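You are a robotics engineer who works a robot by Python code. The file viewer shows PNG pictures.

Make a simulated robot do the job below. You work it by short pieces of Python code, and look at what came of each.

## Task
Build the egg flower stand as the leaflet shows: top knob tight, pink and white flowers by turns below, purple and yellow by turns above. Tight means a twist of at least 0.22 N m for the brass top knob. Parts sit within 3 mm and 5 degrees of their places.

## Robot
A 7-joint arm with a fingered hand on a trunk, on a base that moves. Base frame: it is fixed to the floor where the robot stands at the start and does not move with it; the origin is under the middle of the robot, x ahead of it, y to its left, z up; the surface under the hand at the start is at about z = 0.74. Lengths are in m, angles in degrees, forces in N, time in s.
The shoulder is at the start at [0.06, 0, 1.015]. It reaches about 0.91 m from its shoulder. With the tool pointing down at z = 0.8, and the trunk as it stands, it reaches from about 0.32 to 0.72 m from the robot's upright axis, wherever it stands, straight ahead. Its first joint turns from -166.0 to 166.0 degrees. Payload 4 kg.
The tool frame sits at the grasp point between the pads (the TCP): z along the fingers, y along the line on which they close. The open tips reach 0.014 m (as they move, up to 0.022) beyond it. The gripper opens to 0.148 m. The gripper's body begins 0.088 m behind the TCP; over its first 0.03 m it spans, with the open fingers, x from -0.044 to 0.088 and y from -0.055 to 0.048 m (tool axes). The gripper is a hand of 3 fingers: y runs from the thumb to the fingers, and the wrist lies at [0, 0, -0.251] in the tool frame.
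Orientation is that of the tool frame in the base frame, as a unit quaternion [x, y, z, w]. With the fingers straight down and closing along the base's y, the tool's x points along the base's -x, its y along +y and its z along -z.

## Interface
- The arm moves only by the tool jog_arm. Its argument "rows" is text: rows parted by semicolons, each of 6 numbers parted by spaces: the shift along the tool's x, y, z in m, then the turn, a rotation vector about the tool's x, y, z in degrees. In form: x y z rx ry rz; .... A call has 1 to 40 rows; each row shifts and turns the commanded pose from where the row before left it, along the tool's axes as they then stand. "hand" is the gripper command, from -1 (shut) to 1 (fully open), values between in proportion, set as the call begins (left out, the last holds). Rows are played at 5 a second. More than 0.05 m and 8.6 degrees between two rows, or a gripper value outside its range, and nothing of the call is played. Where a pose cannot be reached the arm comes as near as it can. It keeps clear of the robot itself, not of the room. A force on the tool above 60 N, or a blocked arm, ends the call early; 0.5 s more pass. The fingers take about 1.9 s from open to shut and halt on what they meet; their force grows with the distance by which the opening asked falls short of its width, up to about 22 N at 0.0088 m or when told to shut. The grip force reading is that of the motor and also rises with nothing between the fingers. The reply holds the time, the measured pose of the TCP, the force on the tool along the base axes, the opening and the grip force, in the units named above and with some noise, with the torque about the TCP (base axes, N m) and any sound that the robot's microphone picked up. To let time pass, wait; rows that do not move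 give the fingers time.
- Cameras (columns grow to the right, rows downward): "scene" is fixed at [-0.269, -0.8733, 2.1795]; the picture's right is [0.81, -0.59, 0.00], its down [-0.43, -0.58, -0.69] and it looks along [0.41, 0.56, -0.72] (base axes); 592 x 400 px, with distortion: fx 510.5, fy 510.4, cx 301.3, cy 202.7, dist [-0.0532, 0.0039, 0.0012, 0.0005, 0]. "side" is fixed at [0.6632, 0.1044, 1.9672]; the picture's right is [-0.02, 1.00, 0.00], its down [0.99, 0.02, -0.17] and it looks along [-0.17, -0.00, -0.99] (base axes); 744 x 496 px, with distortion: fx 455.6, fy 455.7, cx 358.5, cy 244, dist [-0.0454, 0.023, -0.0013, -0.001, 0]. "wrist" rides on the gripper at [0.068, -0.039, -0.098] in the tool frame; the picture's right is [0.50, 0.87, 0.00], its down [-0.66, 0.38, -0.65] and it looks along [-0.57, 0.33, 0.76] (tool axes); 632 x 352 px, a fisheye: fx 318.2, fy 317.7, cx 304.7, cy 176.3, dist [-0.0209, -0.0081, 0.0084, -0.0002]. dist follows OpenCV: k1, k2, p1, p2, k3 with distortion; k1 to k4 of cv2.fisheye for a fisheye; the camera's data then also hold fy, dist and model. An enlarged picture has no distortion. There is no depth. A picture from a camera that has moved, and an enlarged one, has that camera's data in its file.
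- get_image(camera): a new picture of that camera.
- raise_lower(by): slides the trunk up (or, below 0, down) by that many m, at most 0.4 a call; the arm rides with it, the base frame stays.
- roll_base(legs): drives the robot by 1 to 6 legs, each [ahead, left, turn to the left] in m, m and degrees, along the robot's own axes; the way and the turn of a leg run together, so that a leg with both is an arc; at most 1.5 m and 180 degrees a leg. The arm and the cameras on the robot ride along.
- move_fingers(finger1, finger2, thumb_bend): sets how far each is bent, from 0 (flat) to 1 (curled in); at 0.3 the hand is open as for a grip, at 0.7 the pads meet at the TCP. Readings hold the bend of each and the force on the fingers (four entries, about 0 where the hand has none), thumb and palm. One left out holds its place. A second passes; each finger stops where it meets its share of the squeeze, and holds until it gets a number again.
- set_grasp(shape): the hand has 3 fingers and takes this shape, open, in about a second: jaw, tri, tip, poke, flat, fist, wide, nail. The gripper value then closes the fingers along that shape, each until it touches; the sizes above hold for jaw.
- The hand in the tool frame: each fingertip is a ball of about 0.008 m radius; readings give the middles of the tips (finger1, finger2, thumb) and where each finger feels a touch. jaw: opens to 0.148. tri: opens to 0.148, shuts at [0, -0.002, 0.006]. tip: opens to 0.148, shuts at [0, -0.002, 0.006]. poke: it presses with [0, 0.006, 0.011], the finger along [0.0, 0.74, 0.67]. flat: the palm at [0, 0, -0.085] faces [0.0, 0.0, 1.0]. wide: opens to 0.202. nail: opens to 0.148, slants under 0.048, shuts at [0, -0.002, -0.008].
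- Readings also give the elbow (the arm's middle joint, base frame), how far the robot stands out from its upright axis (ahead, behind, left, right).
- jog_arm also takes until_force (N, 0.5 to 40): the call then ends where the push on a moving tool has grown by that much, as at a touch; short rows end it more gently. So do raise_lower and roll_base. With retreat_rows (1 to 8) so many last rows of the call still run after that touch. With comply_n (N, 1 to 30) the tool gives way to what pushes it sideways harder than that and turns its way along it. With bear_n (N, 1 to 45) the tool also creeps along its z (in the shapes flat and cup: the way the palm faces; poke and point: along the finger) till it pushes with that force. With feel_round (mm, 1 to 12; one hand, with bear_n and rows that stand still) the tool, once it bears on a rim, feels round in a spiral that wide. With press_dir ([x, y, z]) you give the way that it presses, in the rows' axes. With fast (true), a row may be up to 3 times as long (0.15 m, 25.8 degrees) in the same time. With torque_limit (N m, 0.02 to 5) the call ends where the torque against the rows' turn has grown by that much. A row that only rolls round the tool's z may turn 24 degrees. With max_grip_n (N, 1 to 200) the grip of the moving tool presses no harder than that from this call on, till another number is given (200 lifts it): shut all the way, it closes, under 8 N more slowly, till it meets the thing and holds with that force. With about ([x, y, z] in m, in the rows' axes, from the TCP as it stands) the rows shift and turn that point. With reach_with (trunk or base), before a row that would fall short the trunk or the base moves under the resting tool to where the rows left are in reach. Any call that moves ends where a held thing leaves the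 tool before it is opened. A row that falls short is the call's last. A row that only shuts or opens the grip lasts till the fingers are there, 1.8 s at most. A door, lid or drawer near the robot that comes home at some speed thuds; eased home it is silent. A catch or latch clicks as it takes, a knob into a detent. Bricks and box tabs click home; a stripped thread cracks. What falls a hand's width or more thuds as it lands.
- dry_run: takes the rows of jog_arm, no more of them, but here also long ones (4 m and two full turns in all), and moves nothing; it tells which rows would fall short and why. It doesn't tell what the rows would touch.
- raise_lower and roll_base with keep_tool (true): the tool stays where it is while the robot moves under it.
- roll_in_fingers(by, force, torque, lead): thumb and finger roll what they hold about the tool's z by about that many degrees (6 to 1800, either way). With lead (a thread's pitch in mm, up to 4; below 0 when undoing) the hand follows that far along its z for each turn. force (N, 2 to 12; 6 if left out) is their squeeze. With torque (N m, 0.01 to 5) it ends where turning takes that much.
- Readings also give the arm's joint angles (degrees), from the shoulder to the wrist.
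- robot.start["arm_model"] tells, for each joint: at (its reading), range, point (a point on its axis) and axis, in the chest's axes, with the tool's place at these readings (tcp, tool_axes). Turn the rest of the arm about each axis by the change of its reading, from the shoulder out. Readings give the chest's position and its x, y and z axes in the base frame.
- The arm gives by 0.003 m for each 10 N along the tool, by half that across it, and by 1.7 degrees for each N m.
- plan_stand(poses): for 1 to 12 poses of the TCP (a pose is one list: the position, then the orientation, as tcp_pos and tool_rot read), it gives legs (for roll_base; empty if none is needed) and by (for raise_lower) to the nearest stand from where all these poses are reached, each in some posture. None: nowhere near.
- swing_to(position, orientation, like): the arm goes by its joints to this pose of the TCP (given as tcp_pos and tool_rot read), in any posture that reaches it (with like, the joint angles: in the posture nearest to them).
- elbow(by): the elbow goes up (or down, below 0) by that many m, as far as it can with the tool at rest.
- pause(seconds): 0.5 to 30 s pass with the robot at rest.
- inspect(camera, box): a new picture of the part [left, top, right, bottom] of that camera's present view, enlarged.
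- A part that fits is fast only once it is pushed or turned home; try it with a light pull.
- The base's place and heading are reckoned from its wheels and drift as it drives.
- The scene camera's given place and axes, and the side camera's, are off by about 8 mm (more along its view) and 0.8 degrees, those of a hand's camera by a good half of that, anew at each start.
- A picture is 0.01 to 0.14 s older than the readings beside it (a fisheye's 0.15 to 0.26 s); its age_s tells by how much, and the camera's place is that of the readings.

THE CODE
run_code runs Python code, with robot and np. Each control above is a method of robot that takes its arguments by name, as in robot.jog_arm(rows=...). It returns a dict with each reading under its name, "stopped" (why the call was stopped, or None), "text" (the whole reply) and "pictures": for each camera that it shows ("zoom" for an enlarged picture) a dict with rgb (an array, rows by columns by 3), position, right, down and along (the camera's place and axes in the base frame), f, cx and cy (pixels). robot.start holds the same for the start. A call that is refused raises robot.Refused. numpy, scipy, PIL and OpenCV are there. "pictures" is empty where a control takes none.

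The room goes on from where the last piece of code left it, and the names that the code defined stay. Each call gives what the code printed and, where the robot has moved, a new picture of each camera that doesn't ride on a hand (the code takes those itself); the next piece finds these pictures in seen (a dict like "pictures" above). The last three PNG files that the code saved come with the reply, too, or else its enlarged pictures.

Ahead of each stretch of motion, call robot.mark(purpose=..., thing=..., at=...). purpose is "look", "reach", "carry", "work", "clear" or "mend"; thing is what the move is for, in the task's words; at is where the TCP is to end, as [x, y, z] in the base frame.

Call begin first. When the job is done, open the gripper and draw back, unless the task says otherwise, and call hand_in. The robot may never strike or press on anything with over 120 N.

Request:
begin()

```text
The code runs in /workdir/runs/start0.
time: 0.0
tcp_pos: [0.3793, 0.1153, 1.1165]
tool_rot: [0.001, 1.0, 0.0, 0.001]
ft_force: [0.6, 0.1, -0.5]
wrist_torque: [-0.01, 0.01, 0.03]
opening: 0.148
finger_force: 0.1
shape: jaw
bend: [0.3, 0.3, 0.3]
finger forces: [0.0, 0.1, 0.0, 0.0, 0.1, 0.0]
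fingertips: [[0.0716, 0.0402, 0.0063], [-0.0717, 0.0408, 0.0057], [-0.0003, -0.0814, 0.0055]]
joint angles: [-15.7, -3.9, 3.8, 97.8, 0.2, 86.1, -70.5]
elbow: [0.0744, 0.0047, 1.3562]
trunk travel left (down, up): [-0.45, 0.14]
robot x, y, heading: [0.0013, 0.0, 0.2]
stands out: [0.462, 0.285, 0.329, 0.261]
chest position: [0.0001, 0.0001, 1.0149]
chest axes: [[1.0, 0.0, 0.0], [0.0, 1.0, -0.0001], [0.0, 0.0001, 1.0]]
at 0 s; pictures: scene, side
```

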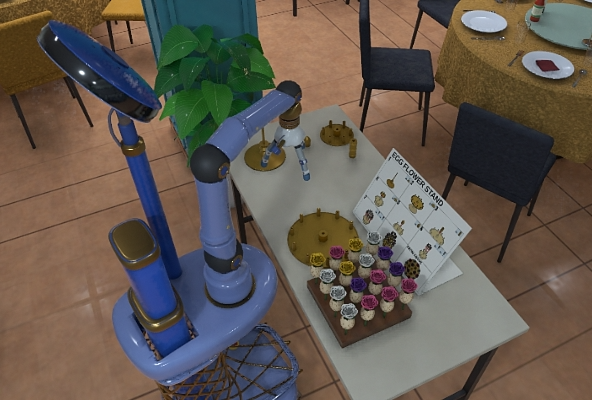

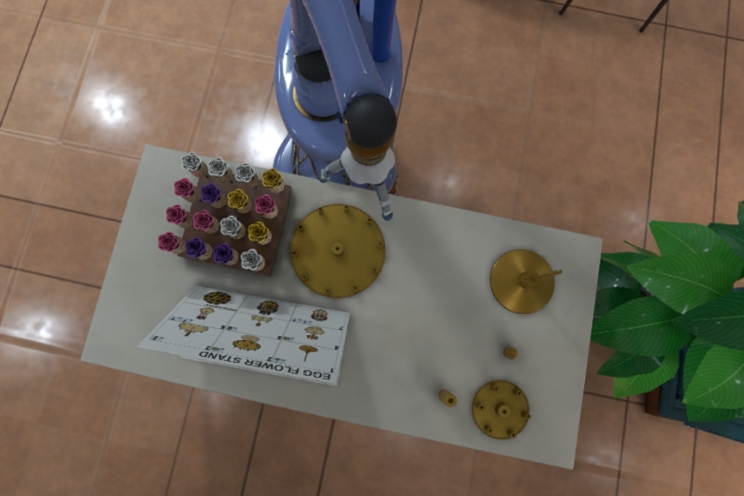

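```python
from PIL import Image
import numpy as np, cv2
print(robot.start.keys())
print(robot.start['arm_model'])
def save(p,name,scale=1):
    im=Image.fromarray(p['rgb'])
    if scale!=1: im=im.resize((int(im.width*scale),int(im.height*scale)),Image.LANCZOS)
    im.save(name)
r=robot.inspect(camera='scene',box=[345,140,480,300])
print(r['text']); p=r['pictures']['zoom']; print(p['rgb'].shape,{k:v for k,v in p.items() if k!='rgb'})
save(p,'a.png')
r=robot.inspect(camera='side',box=[130,275,360,395])
p=r['pictures']['zoom']; print(p['rgb'].shape)
Image.fromarray(p['rgb']).rotate(180).save('b.png')
r=robot.get_image(camera='wrist'); print(r['text']); p=r['pictures']['wrist']; save(p,'c.png',2); print({k:v for k,v in p.items() if k!='rgb'})
```

```text
dict_keys(['stopped', 'text', 'time', 'tcp_pos', 'tool_rot', 'ft_force', 'wrist_torque', 'opening', 'finger_force', 'shape', 'bend', 'finger forces', 'fingertips', 'joint angles', 'elbow', 'trunk travel left (down, up)', 'robot x, y, heading', 'stands out', 'chest position', 'chest axes', 'pictures', 'arm_model'])
{'at': [-15.72, -3.87, 3.77, 97.77, 0.23, 86.06, -70.51], 'range': [[-164.0, 164.0], [-84.0, 118.0], [-147.0, 147.0], [2.0, 147.0], [-164.0, 164.0], [-115.0, 115.0], [-172.0, 172.0]], 'point': [[0.06, -0.0001, -0.1617], [0.06, -0.0001, 0.0002], [0.0534, -0.0019, 0.1009], [0.0725, 0.0059, 0.3385], [0.1721, 0.0413, 0.3679], [0.379, 0.1143, 0.3529], [0.379, 0.1143, 0.2829]], 'axis': [[0.0, 0.0001, -1.0], [-0.2709, 0.9626, 0.0001], [-0.0649, -0.0184, 0.9977], [-0.3334, 0.9428, -0.0043], [0.9407, 0.3323, -0.0682], [-0.3331, 0.9429, -0.0003], [0.0007, 0.0, -1.0]], 'slides': [False, False, False, False, False, False, False], 'tcp': [0.3792, 0.1143, 0.1022], 'tool_axes': [[-1.0, 0.0006, -0.0007], [0.0006, 1.0, 0.0], [0.0007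, 0.0, -1.0]]}
2.48 times; it has an f, cx and cy of its own
(399, 592, 3) {'position': array([-0.269 , -0.8733,  2.1795]), 'right': array([ 0.8087, -0.5882,  0.    ]), 'down': array([-0.4253, -0.5846, -0.6909]), 'along': array([ 0.4064,  0.5587, -0.7229]), 'f': 1263.5, 'cx': 19.0, 'cy': 156.4, 'age_s': 0.114}
(500, 744, 3)
taken
{'position': array([0.311 , 0.0755, 1.2147]), 'right': array([-0.4991,  0.8665, -0.0011]), 'down': array([0.6552, 0.3782, 0.654 ]), 'along': array([ 0.5671,  0.3257, -0.7565]), 'f': 318.2, 'cx': 304.7, 'cy': 176.3, 'fy': 317.7, 'dist': array([-0.0209, -0.0081,  0.0084, -0.0002]), 'model': 'fisheye', 'age_s': 0.177}
at 0 s; pictures: a.png, b.png, c.png
```

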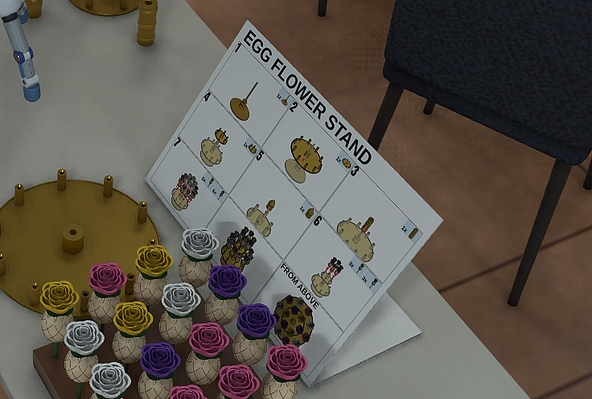

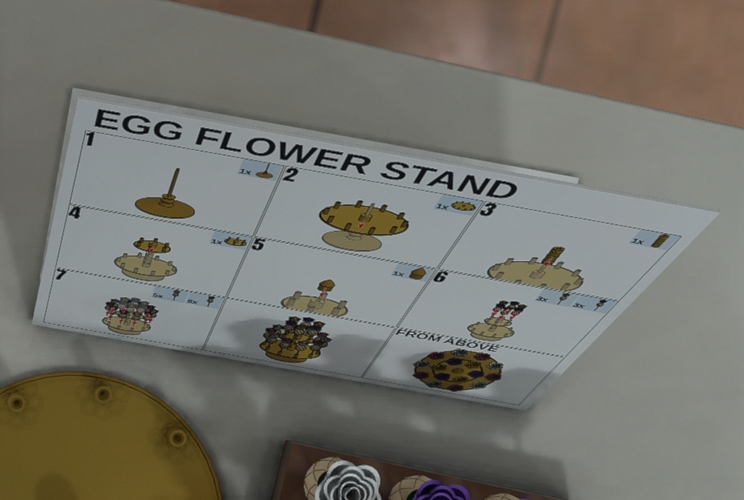

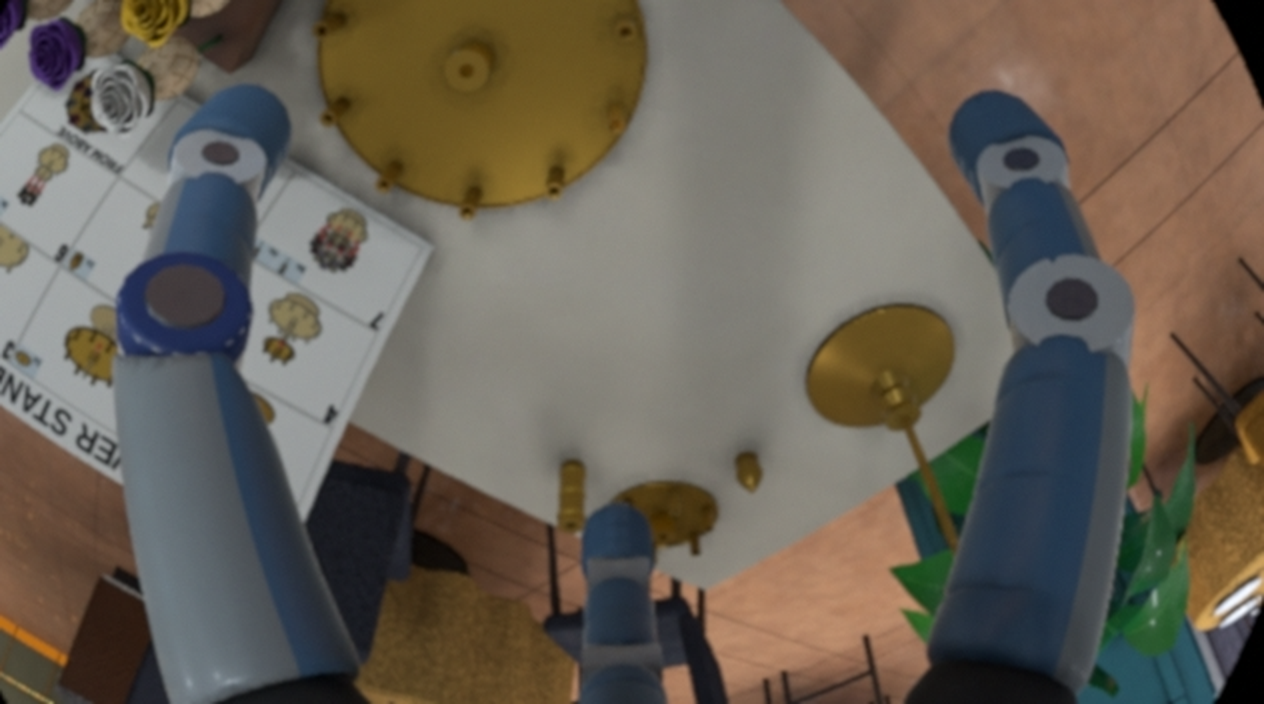

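```python
def zoom(cam,box):
    r=robot.inspect(camera=cam,box=[float(b) for b in box]); return r['pictures']['zoom']
p=zoom('side',[240,295,360,385]); Image.fromarray(p['rgb']).rotate(180).resize((1488,int(p['rgb'].shape[0]*2)),Image.LANCZOS).save('a.png')
p=zoom('side',[150,280,270,370]); Image.fromarray(p['rgb']).rotate(180).resize((1488,int(p['rgb'].shape[0]*2)),Image.LANCZOS).save('b.png')
p=zoom('scene',[355,160,455,230]); save(p,'c.png',2)
```

```text
at 0 s; pictures: a.png, b.png, c.png
```

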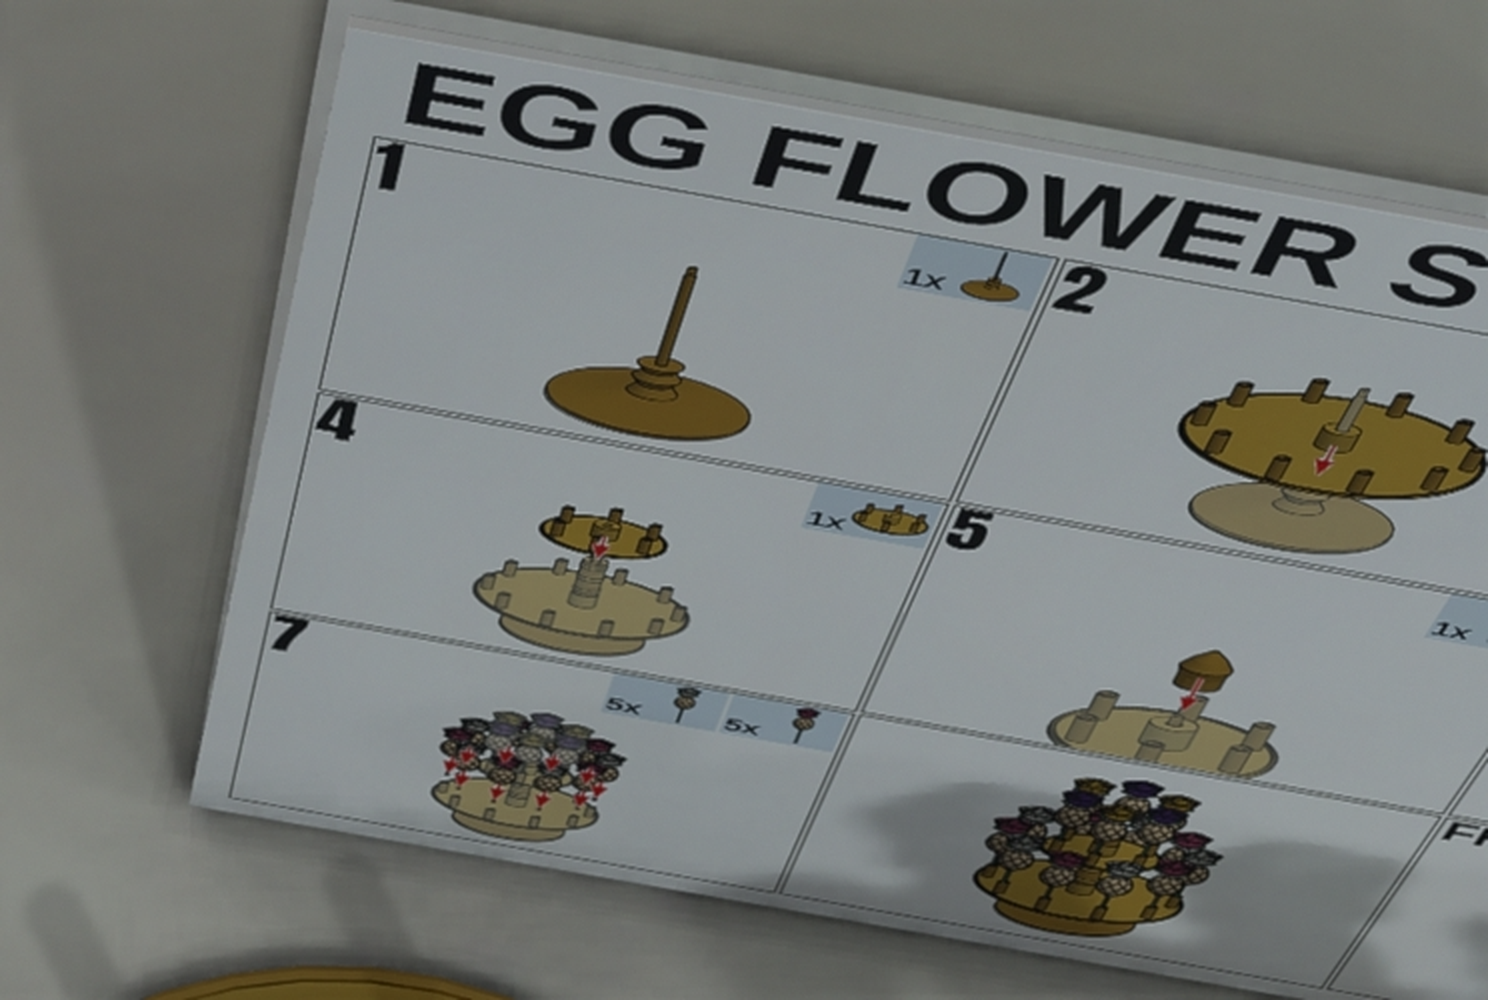

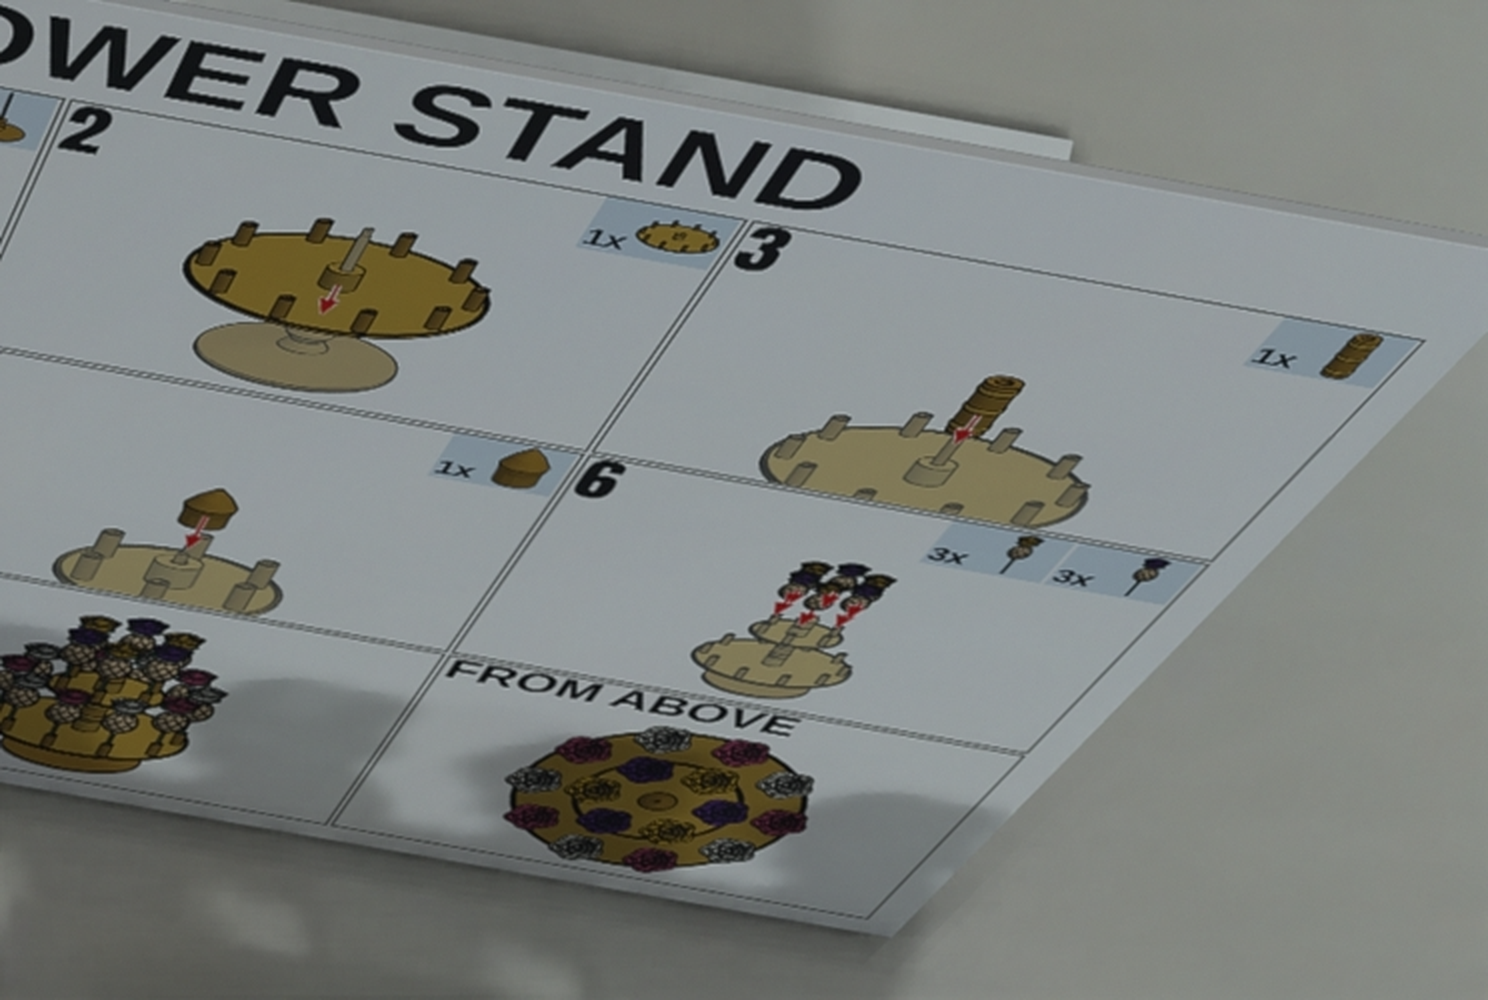

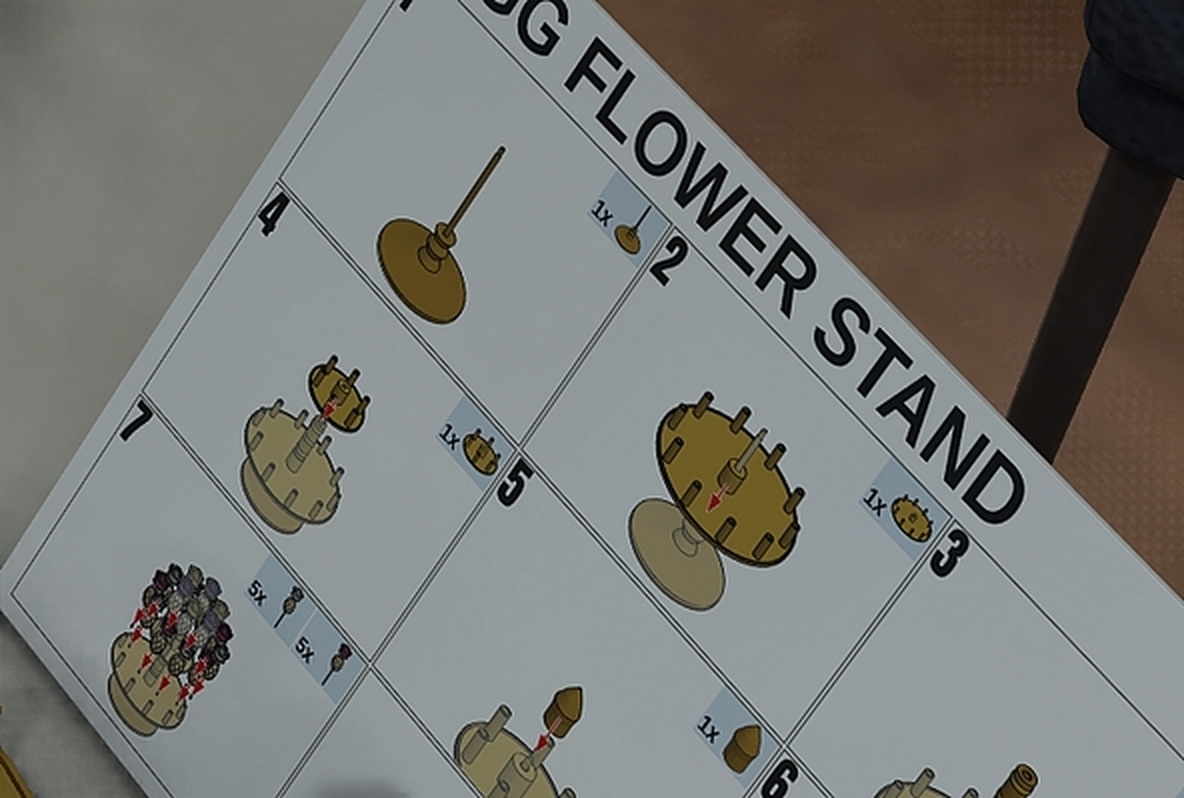

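```python
Z={}
Z['side_big']=p=zoom('side',[280,195,400,305]); save(p,'a.png',2)
Z['side_base']=p=zoom('side',[470,235,594,325]); save(p,'b.png',2)
Z['side_small']=p=zoom('side',[425,335,549,445]); save(p,'c.png',2)
for k in Z: print(k,Z[k]['rgb'].shape,Z[k]['f'],Z[k]['cx'],Z[k]['cy'])
```

```text
side_big (500, 744, 3) 2070.1 456.0 222.5
side_base (500, 744, 3) 2500.1 -590.2 49.0
side_small (500, 744, 3) 2014.9 -204.1 -404.1
at 0 s; pictures: a.png, b.png, c.png
```

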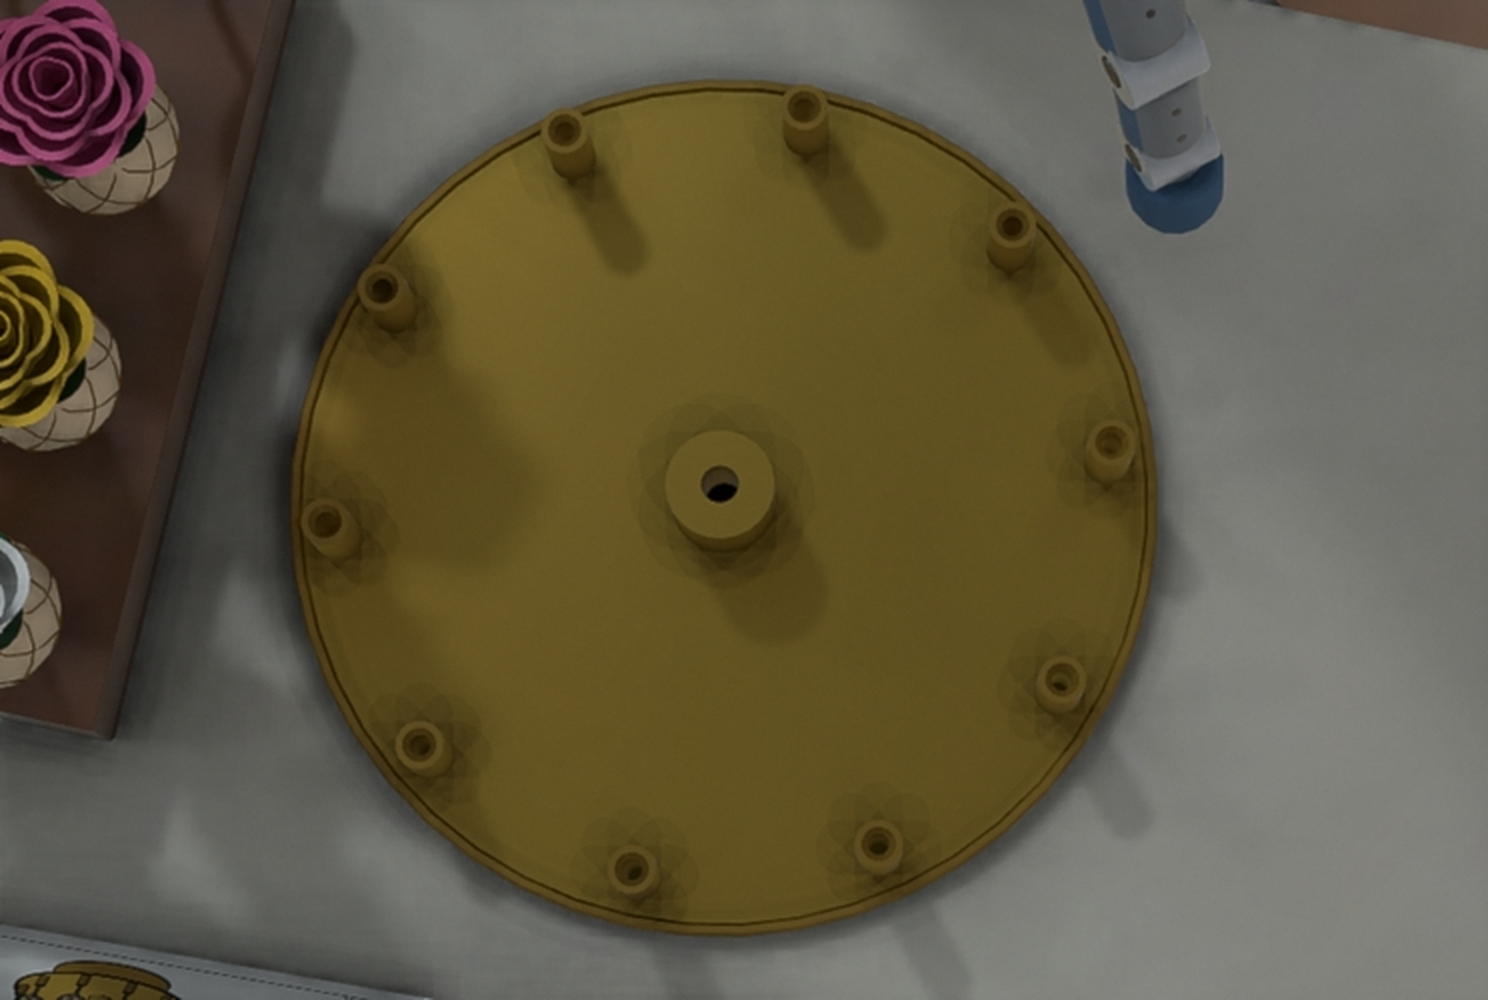

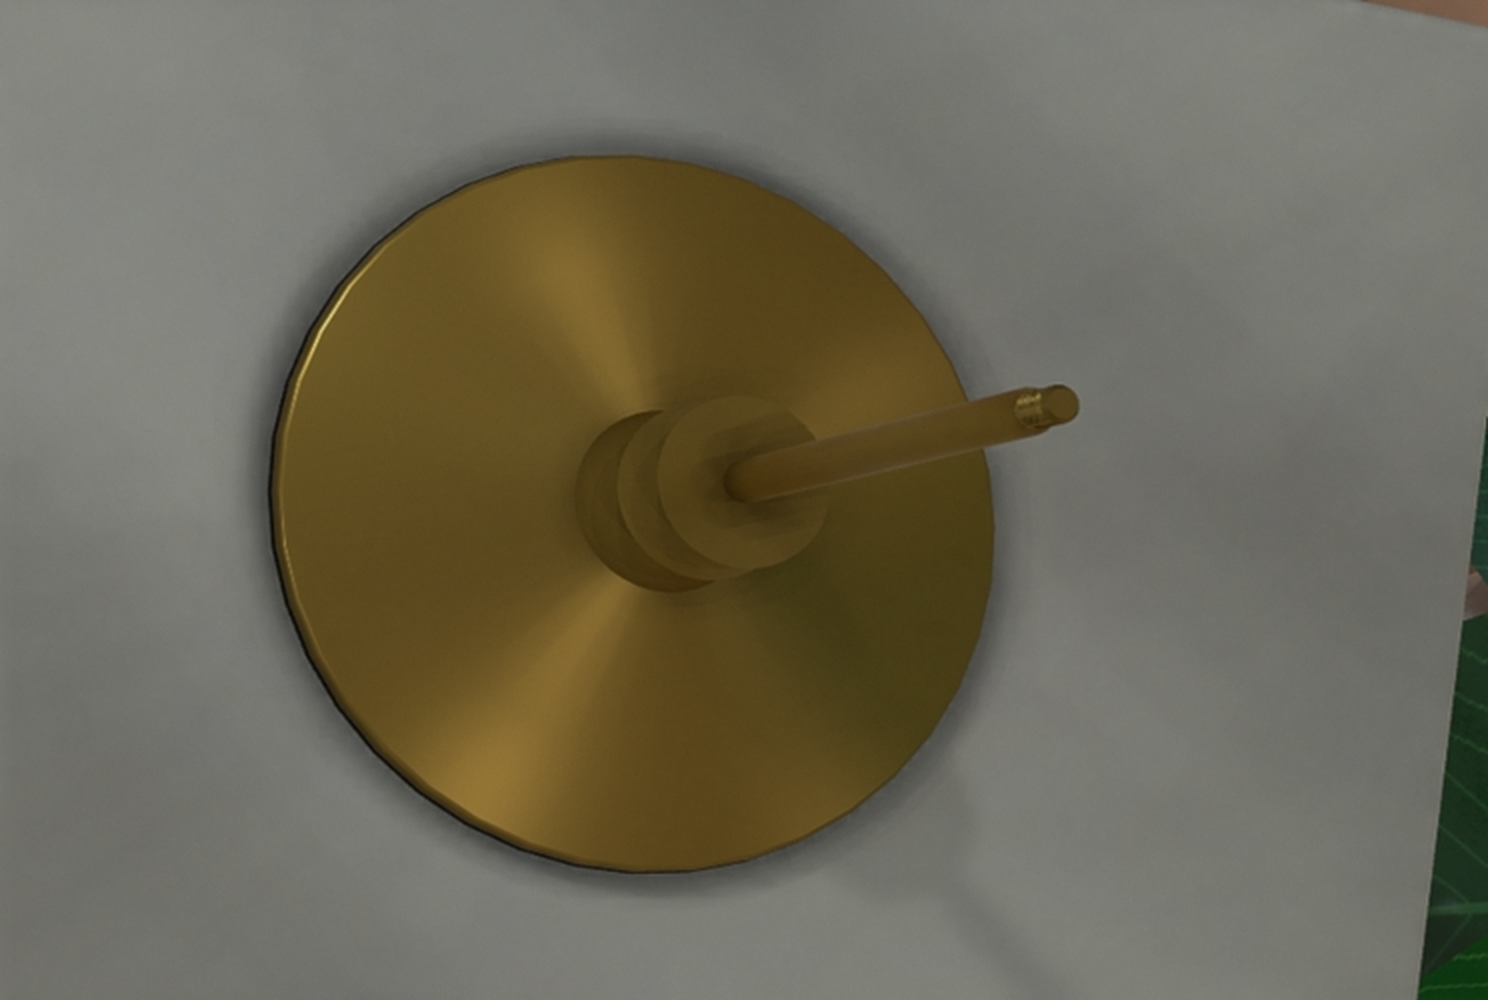

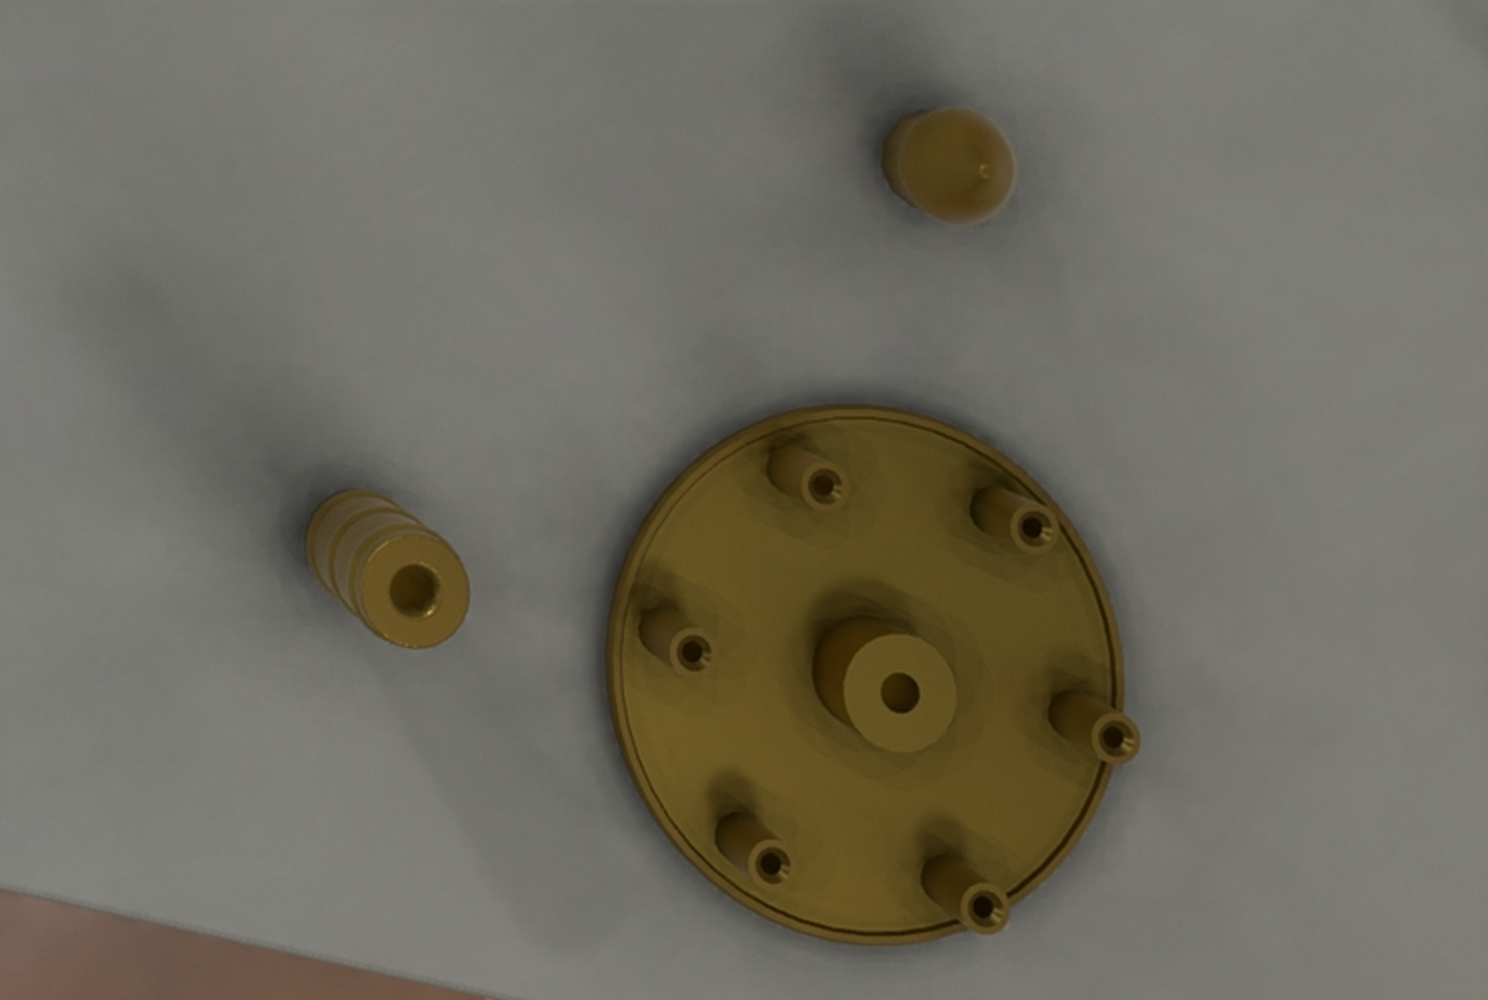

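```python
Z['sc_big']=p=zoom('scene',[275,200,374,266]); save(p,'a.png',2)
Z['sc_base']=p=zoom('scene',[225,110,324,176]); save(p,'b.png',2)
Z['sc_small']=p=zoom('scene',[285,105,384,171]); save(p,'c.png',2)
for k in Z: print(k,Z[k]['rgb'].shape,Z[k]['f'],Z[k]['cx'],Z[k]['cy'])
```

```text
side_big (500, 744, 3) 2070.1 456.0 222.5
side_base (500, 744, 3) 2500.1 -590.2 49.0
side_small (500, 744, 3) 2014.9 -204.1 -404.1
sc_big (399, 592, 3) 3048.4 157.2 18.2
sc_base (399, 592, 3) 3040.6 456.3 556.1
sc_small (399, 592, 3) 3043.2 97.3 586.5
at 0 s; pictures: a.png, b.png, c.png
```

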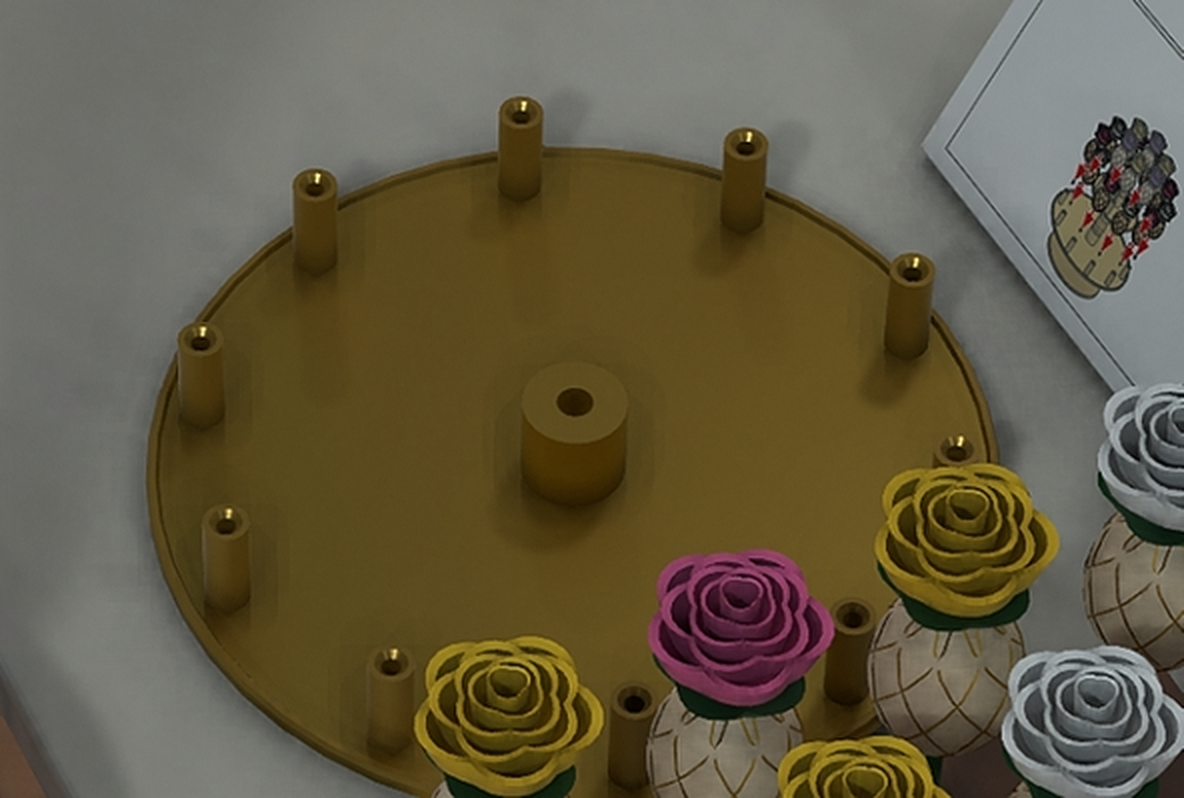

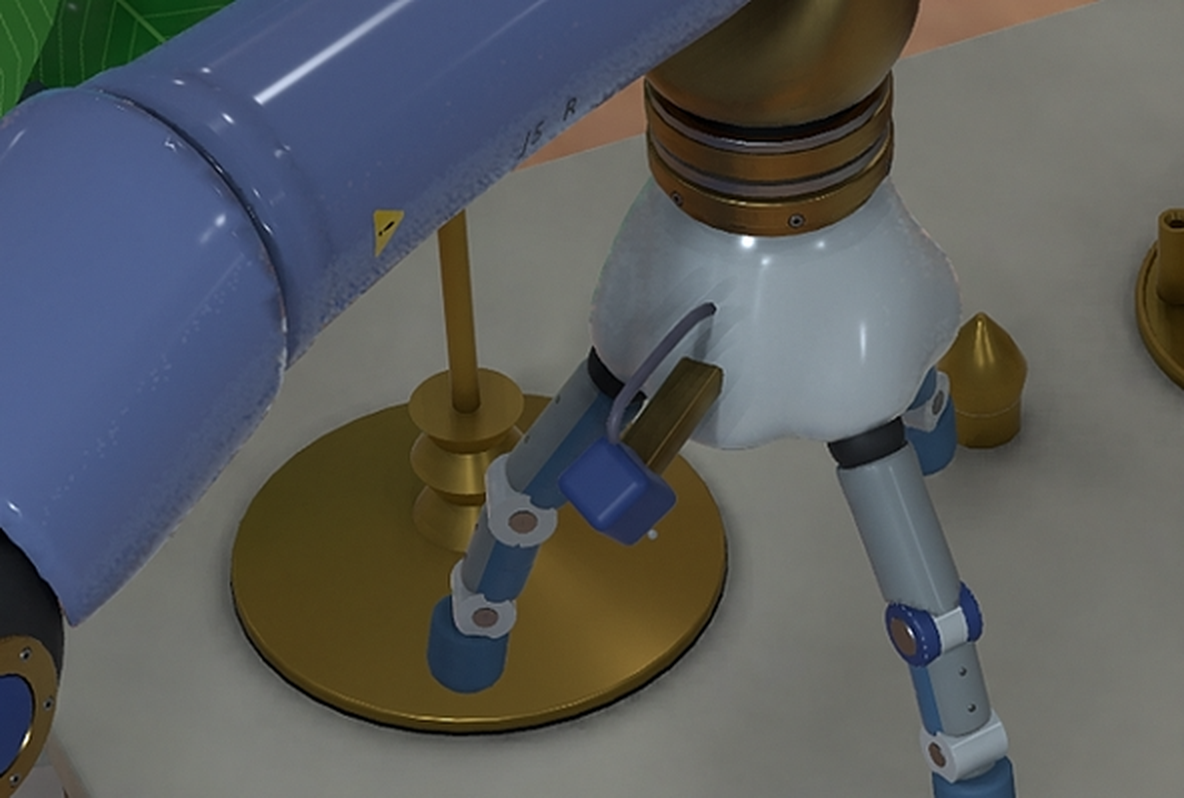

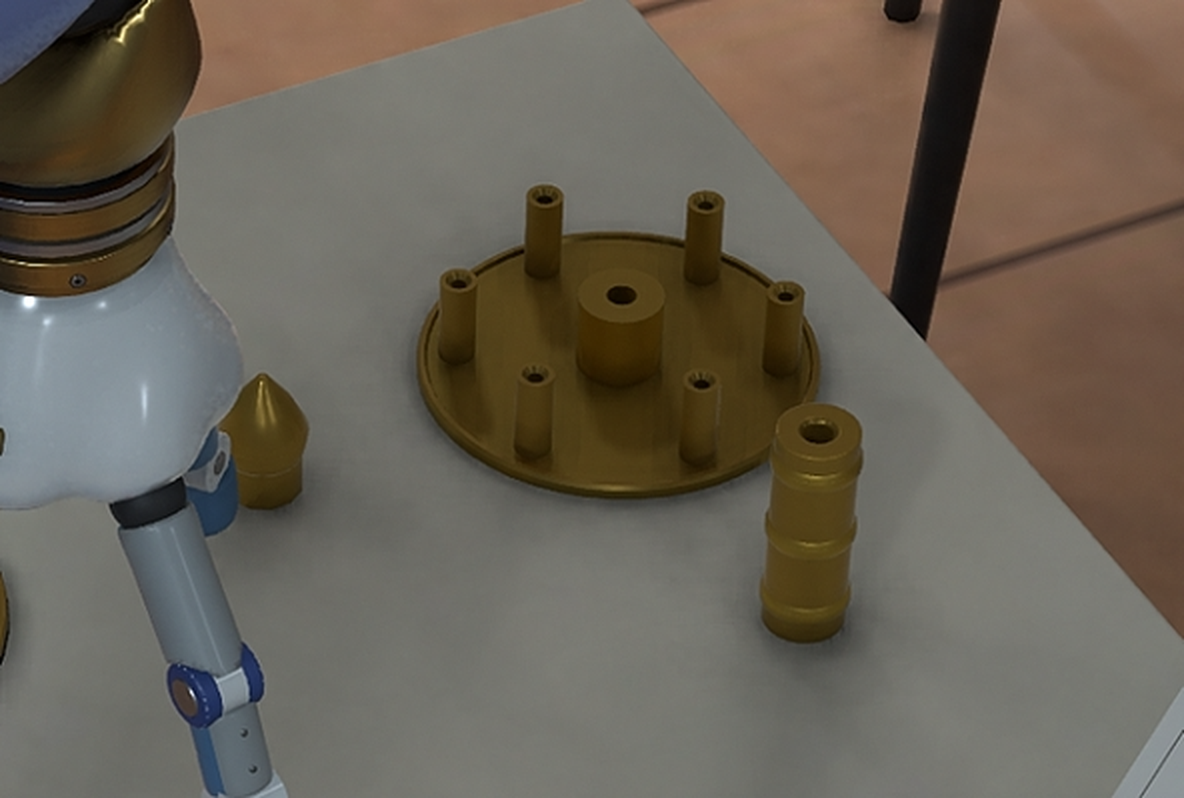

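```python
Z['side_fl']=p=zoom('side',[145,145,300,280]); save(p,'a.png',2)
Z['sc_fl']=p=zoom('scene',[300,225,425,350]); save(p,'b.png',2)
Z['sc_fl2']=p=zoom('scene',[300,275,400,345]); save(p,'c.png',2)
for k in Z: print(k,Z[k]['rgb'].shape,Z[k]['f'],Z[k]['cx'],Z[k]['cy'])
```

```text
side_big (500, 744, 3) 2070.1 456.0 222.5
side_base (500, 744, 3) 2500.1 -590.2 49.0
side_small (500, 744, 3) 2014.9 -204.1 -404.1
sc_big (399, 592, 3) 3048.4 157.2 18.2
sc_base (399, 592, 3) 3040.6 456.3 556.1
sc_small (399, 592, 3) 3043.2 97.3 586.5
side_fl (500, 744, 3) 1674.6 875.1 366.3
sc_fl (399, 592, 3) 1616.7 101.0 -70.6
sc_fl2 (399, 592, 3) 2884.5 19.4 -409.1
at 0 s; pictures: a.png, b.png, c.png
```

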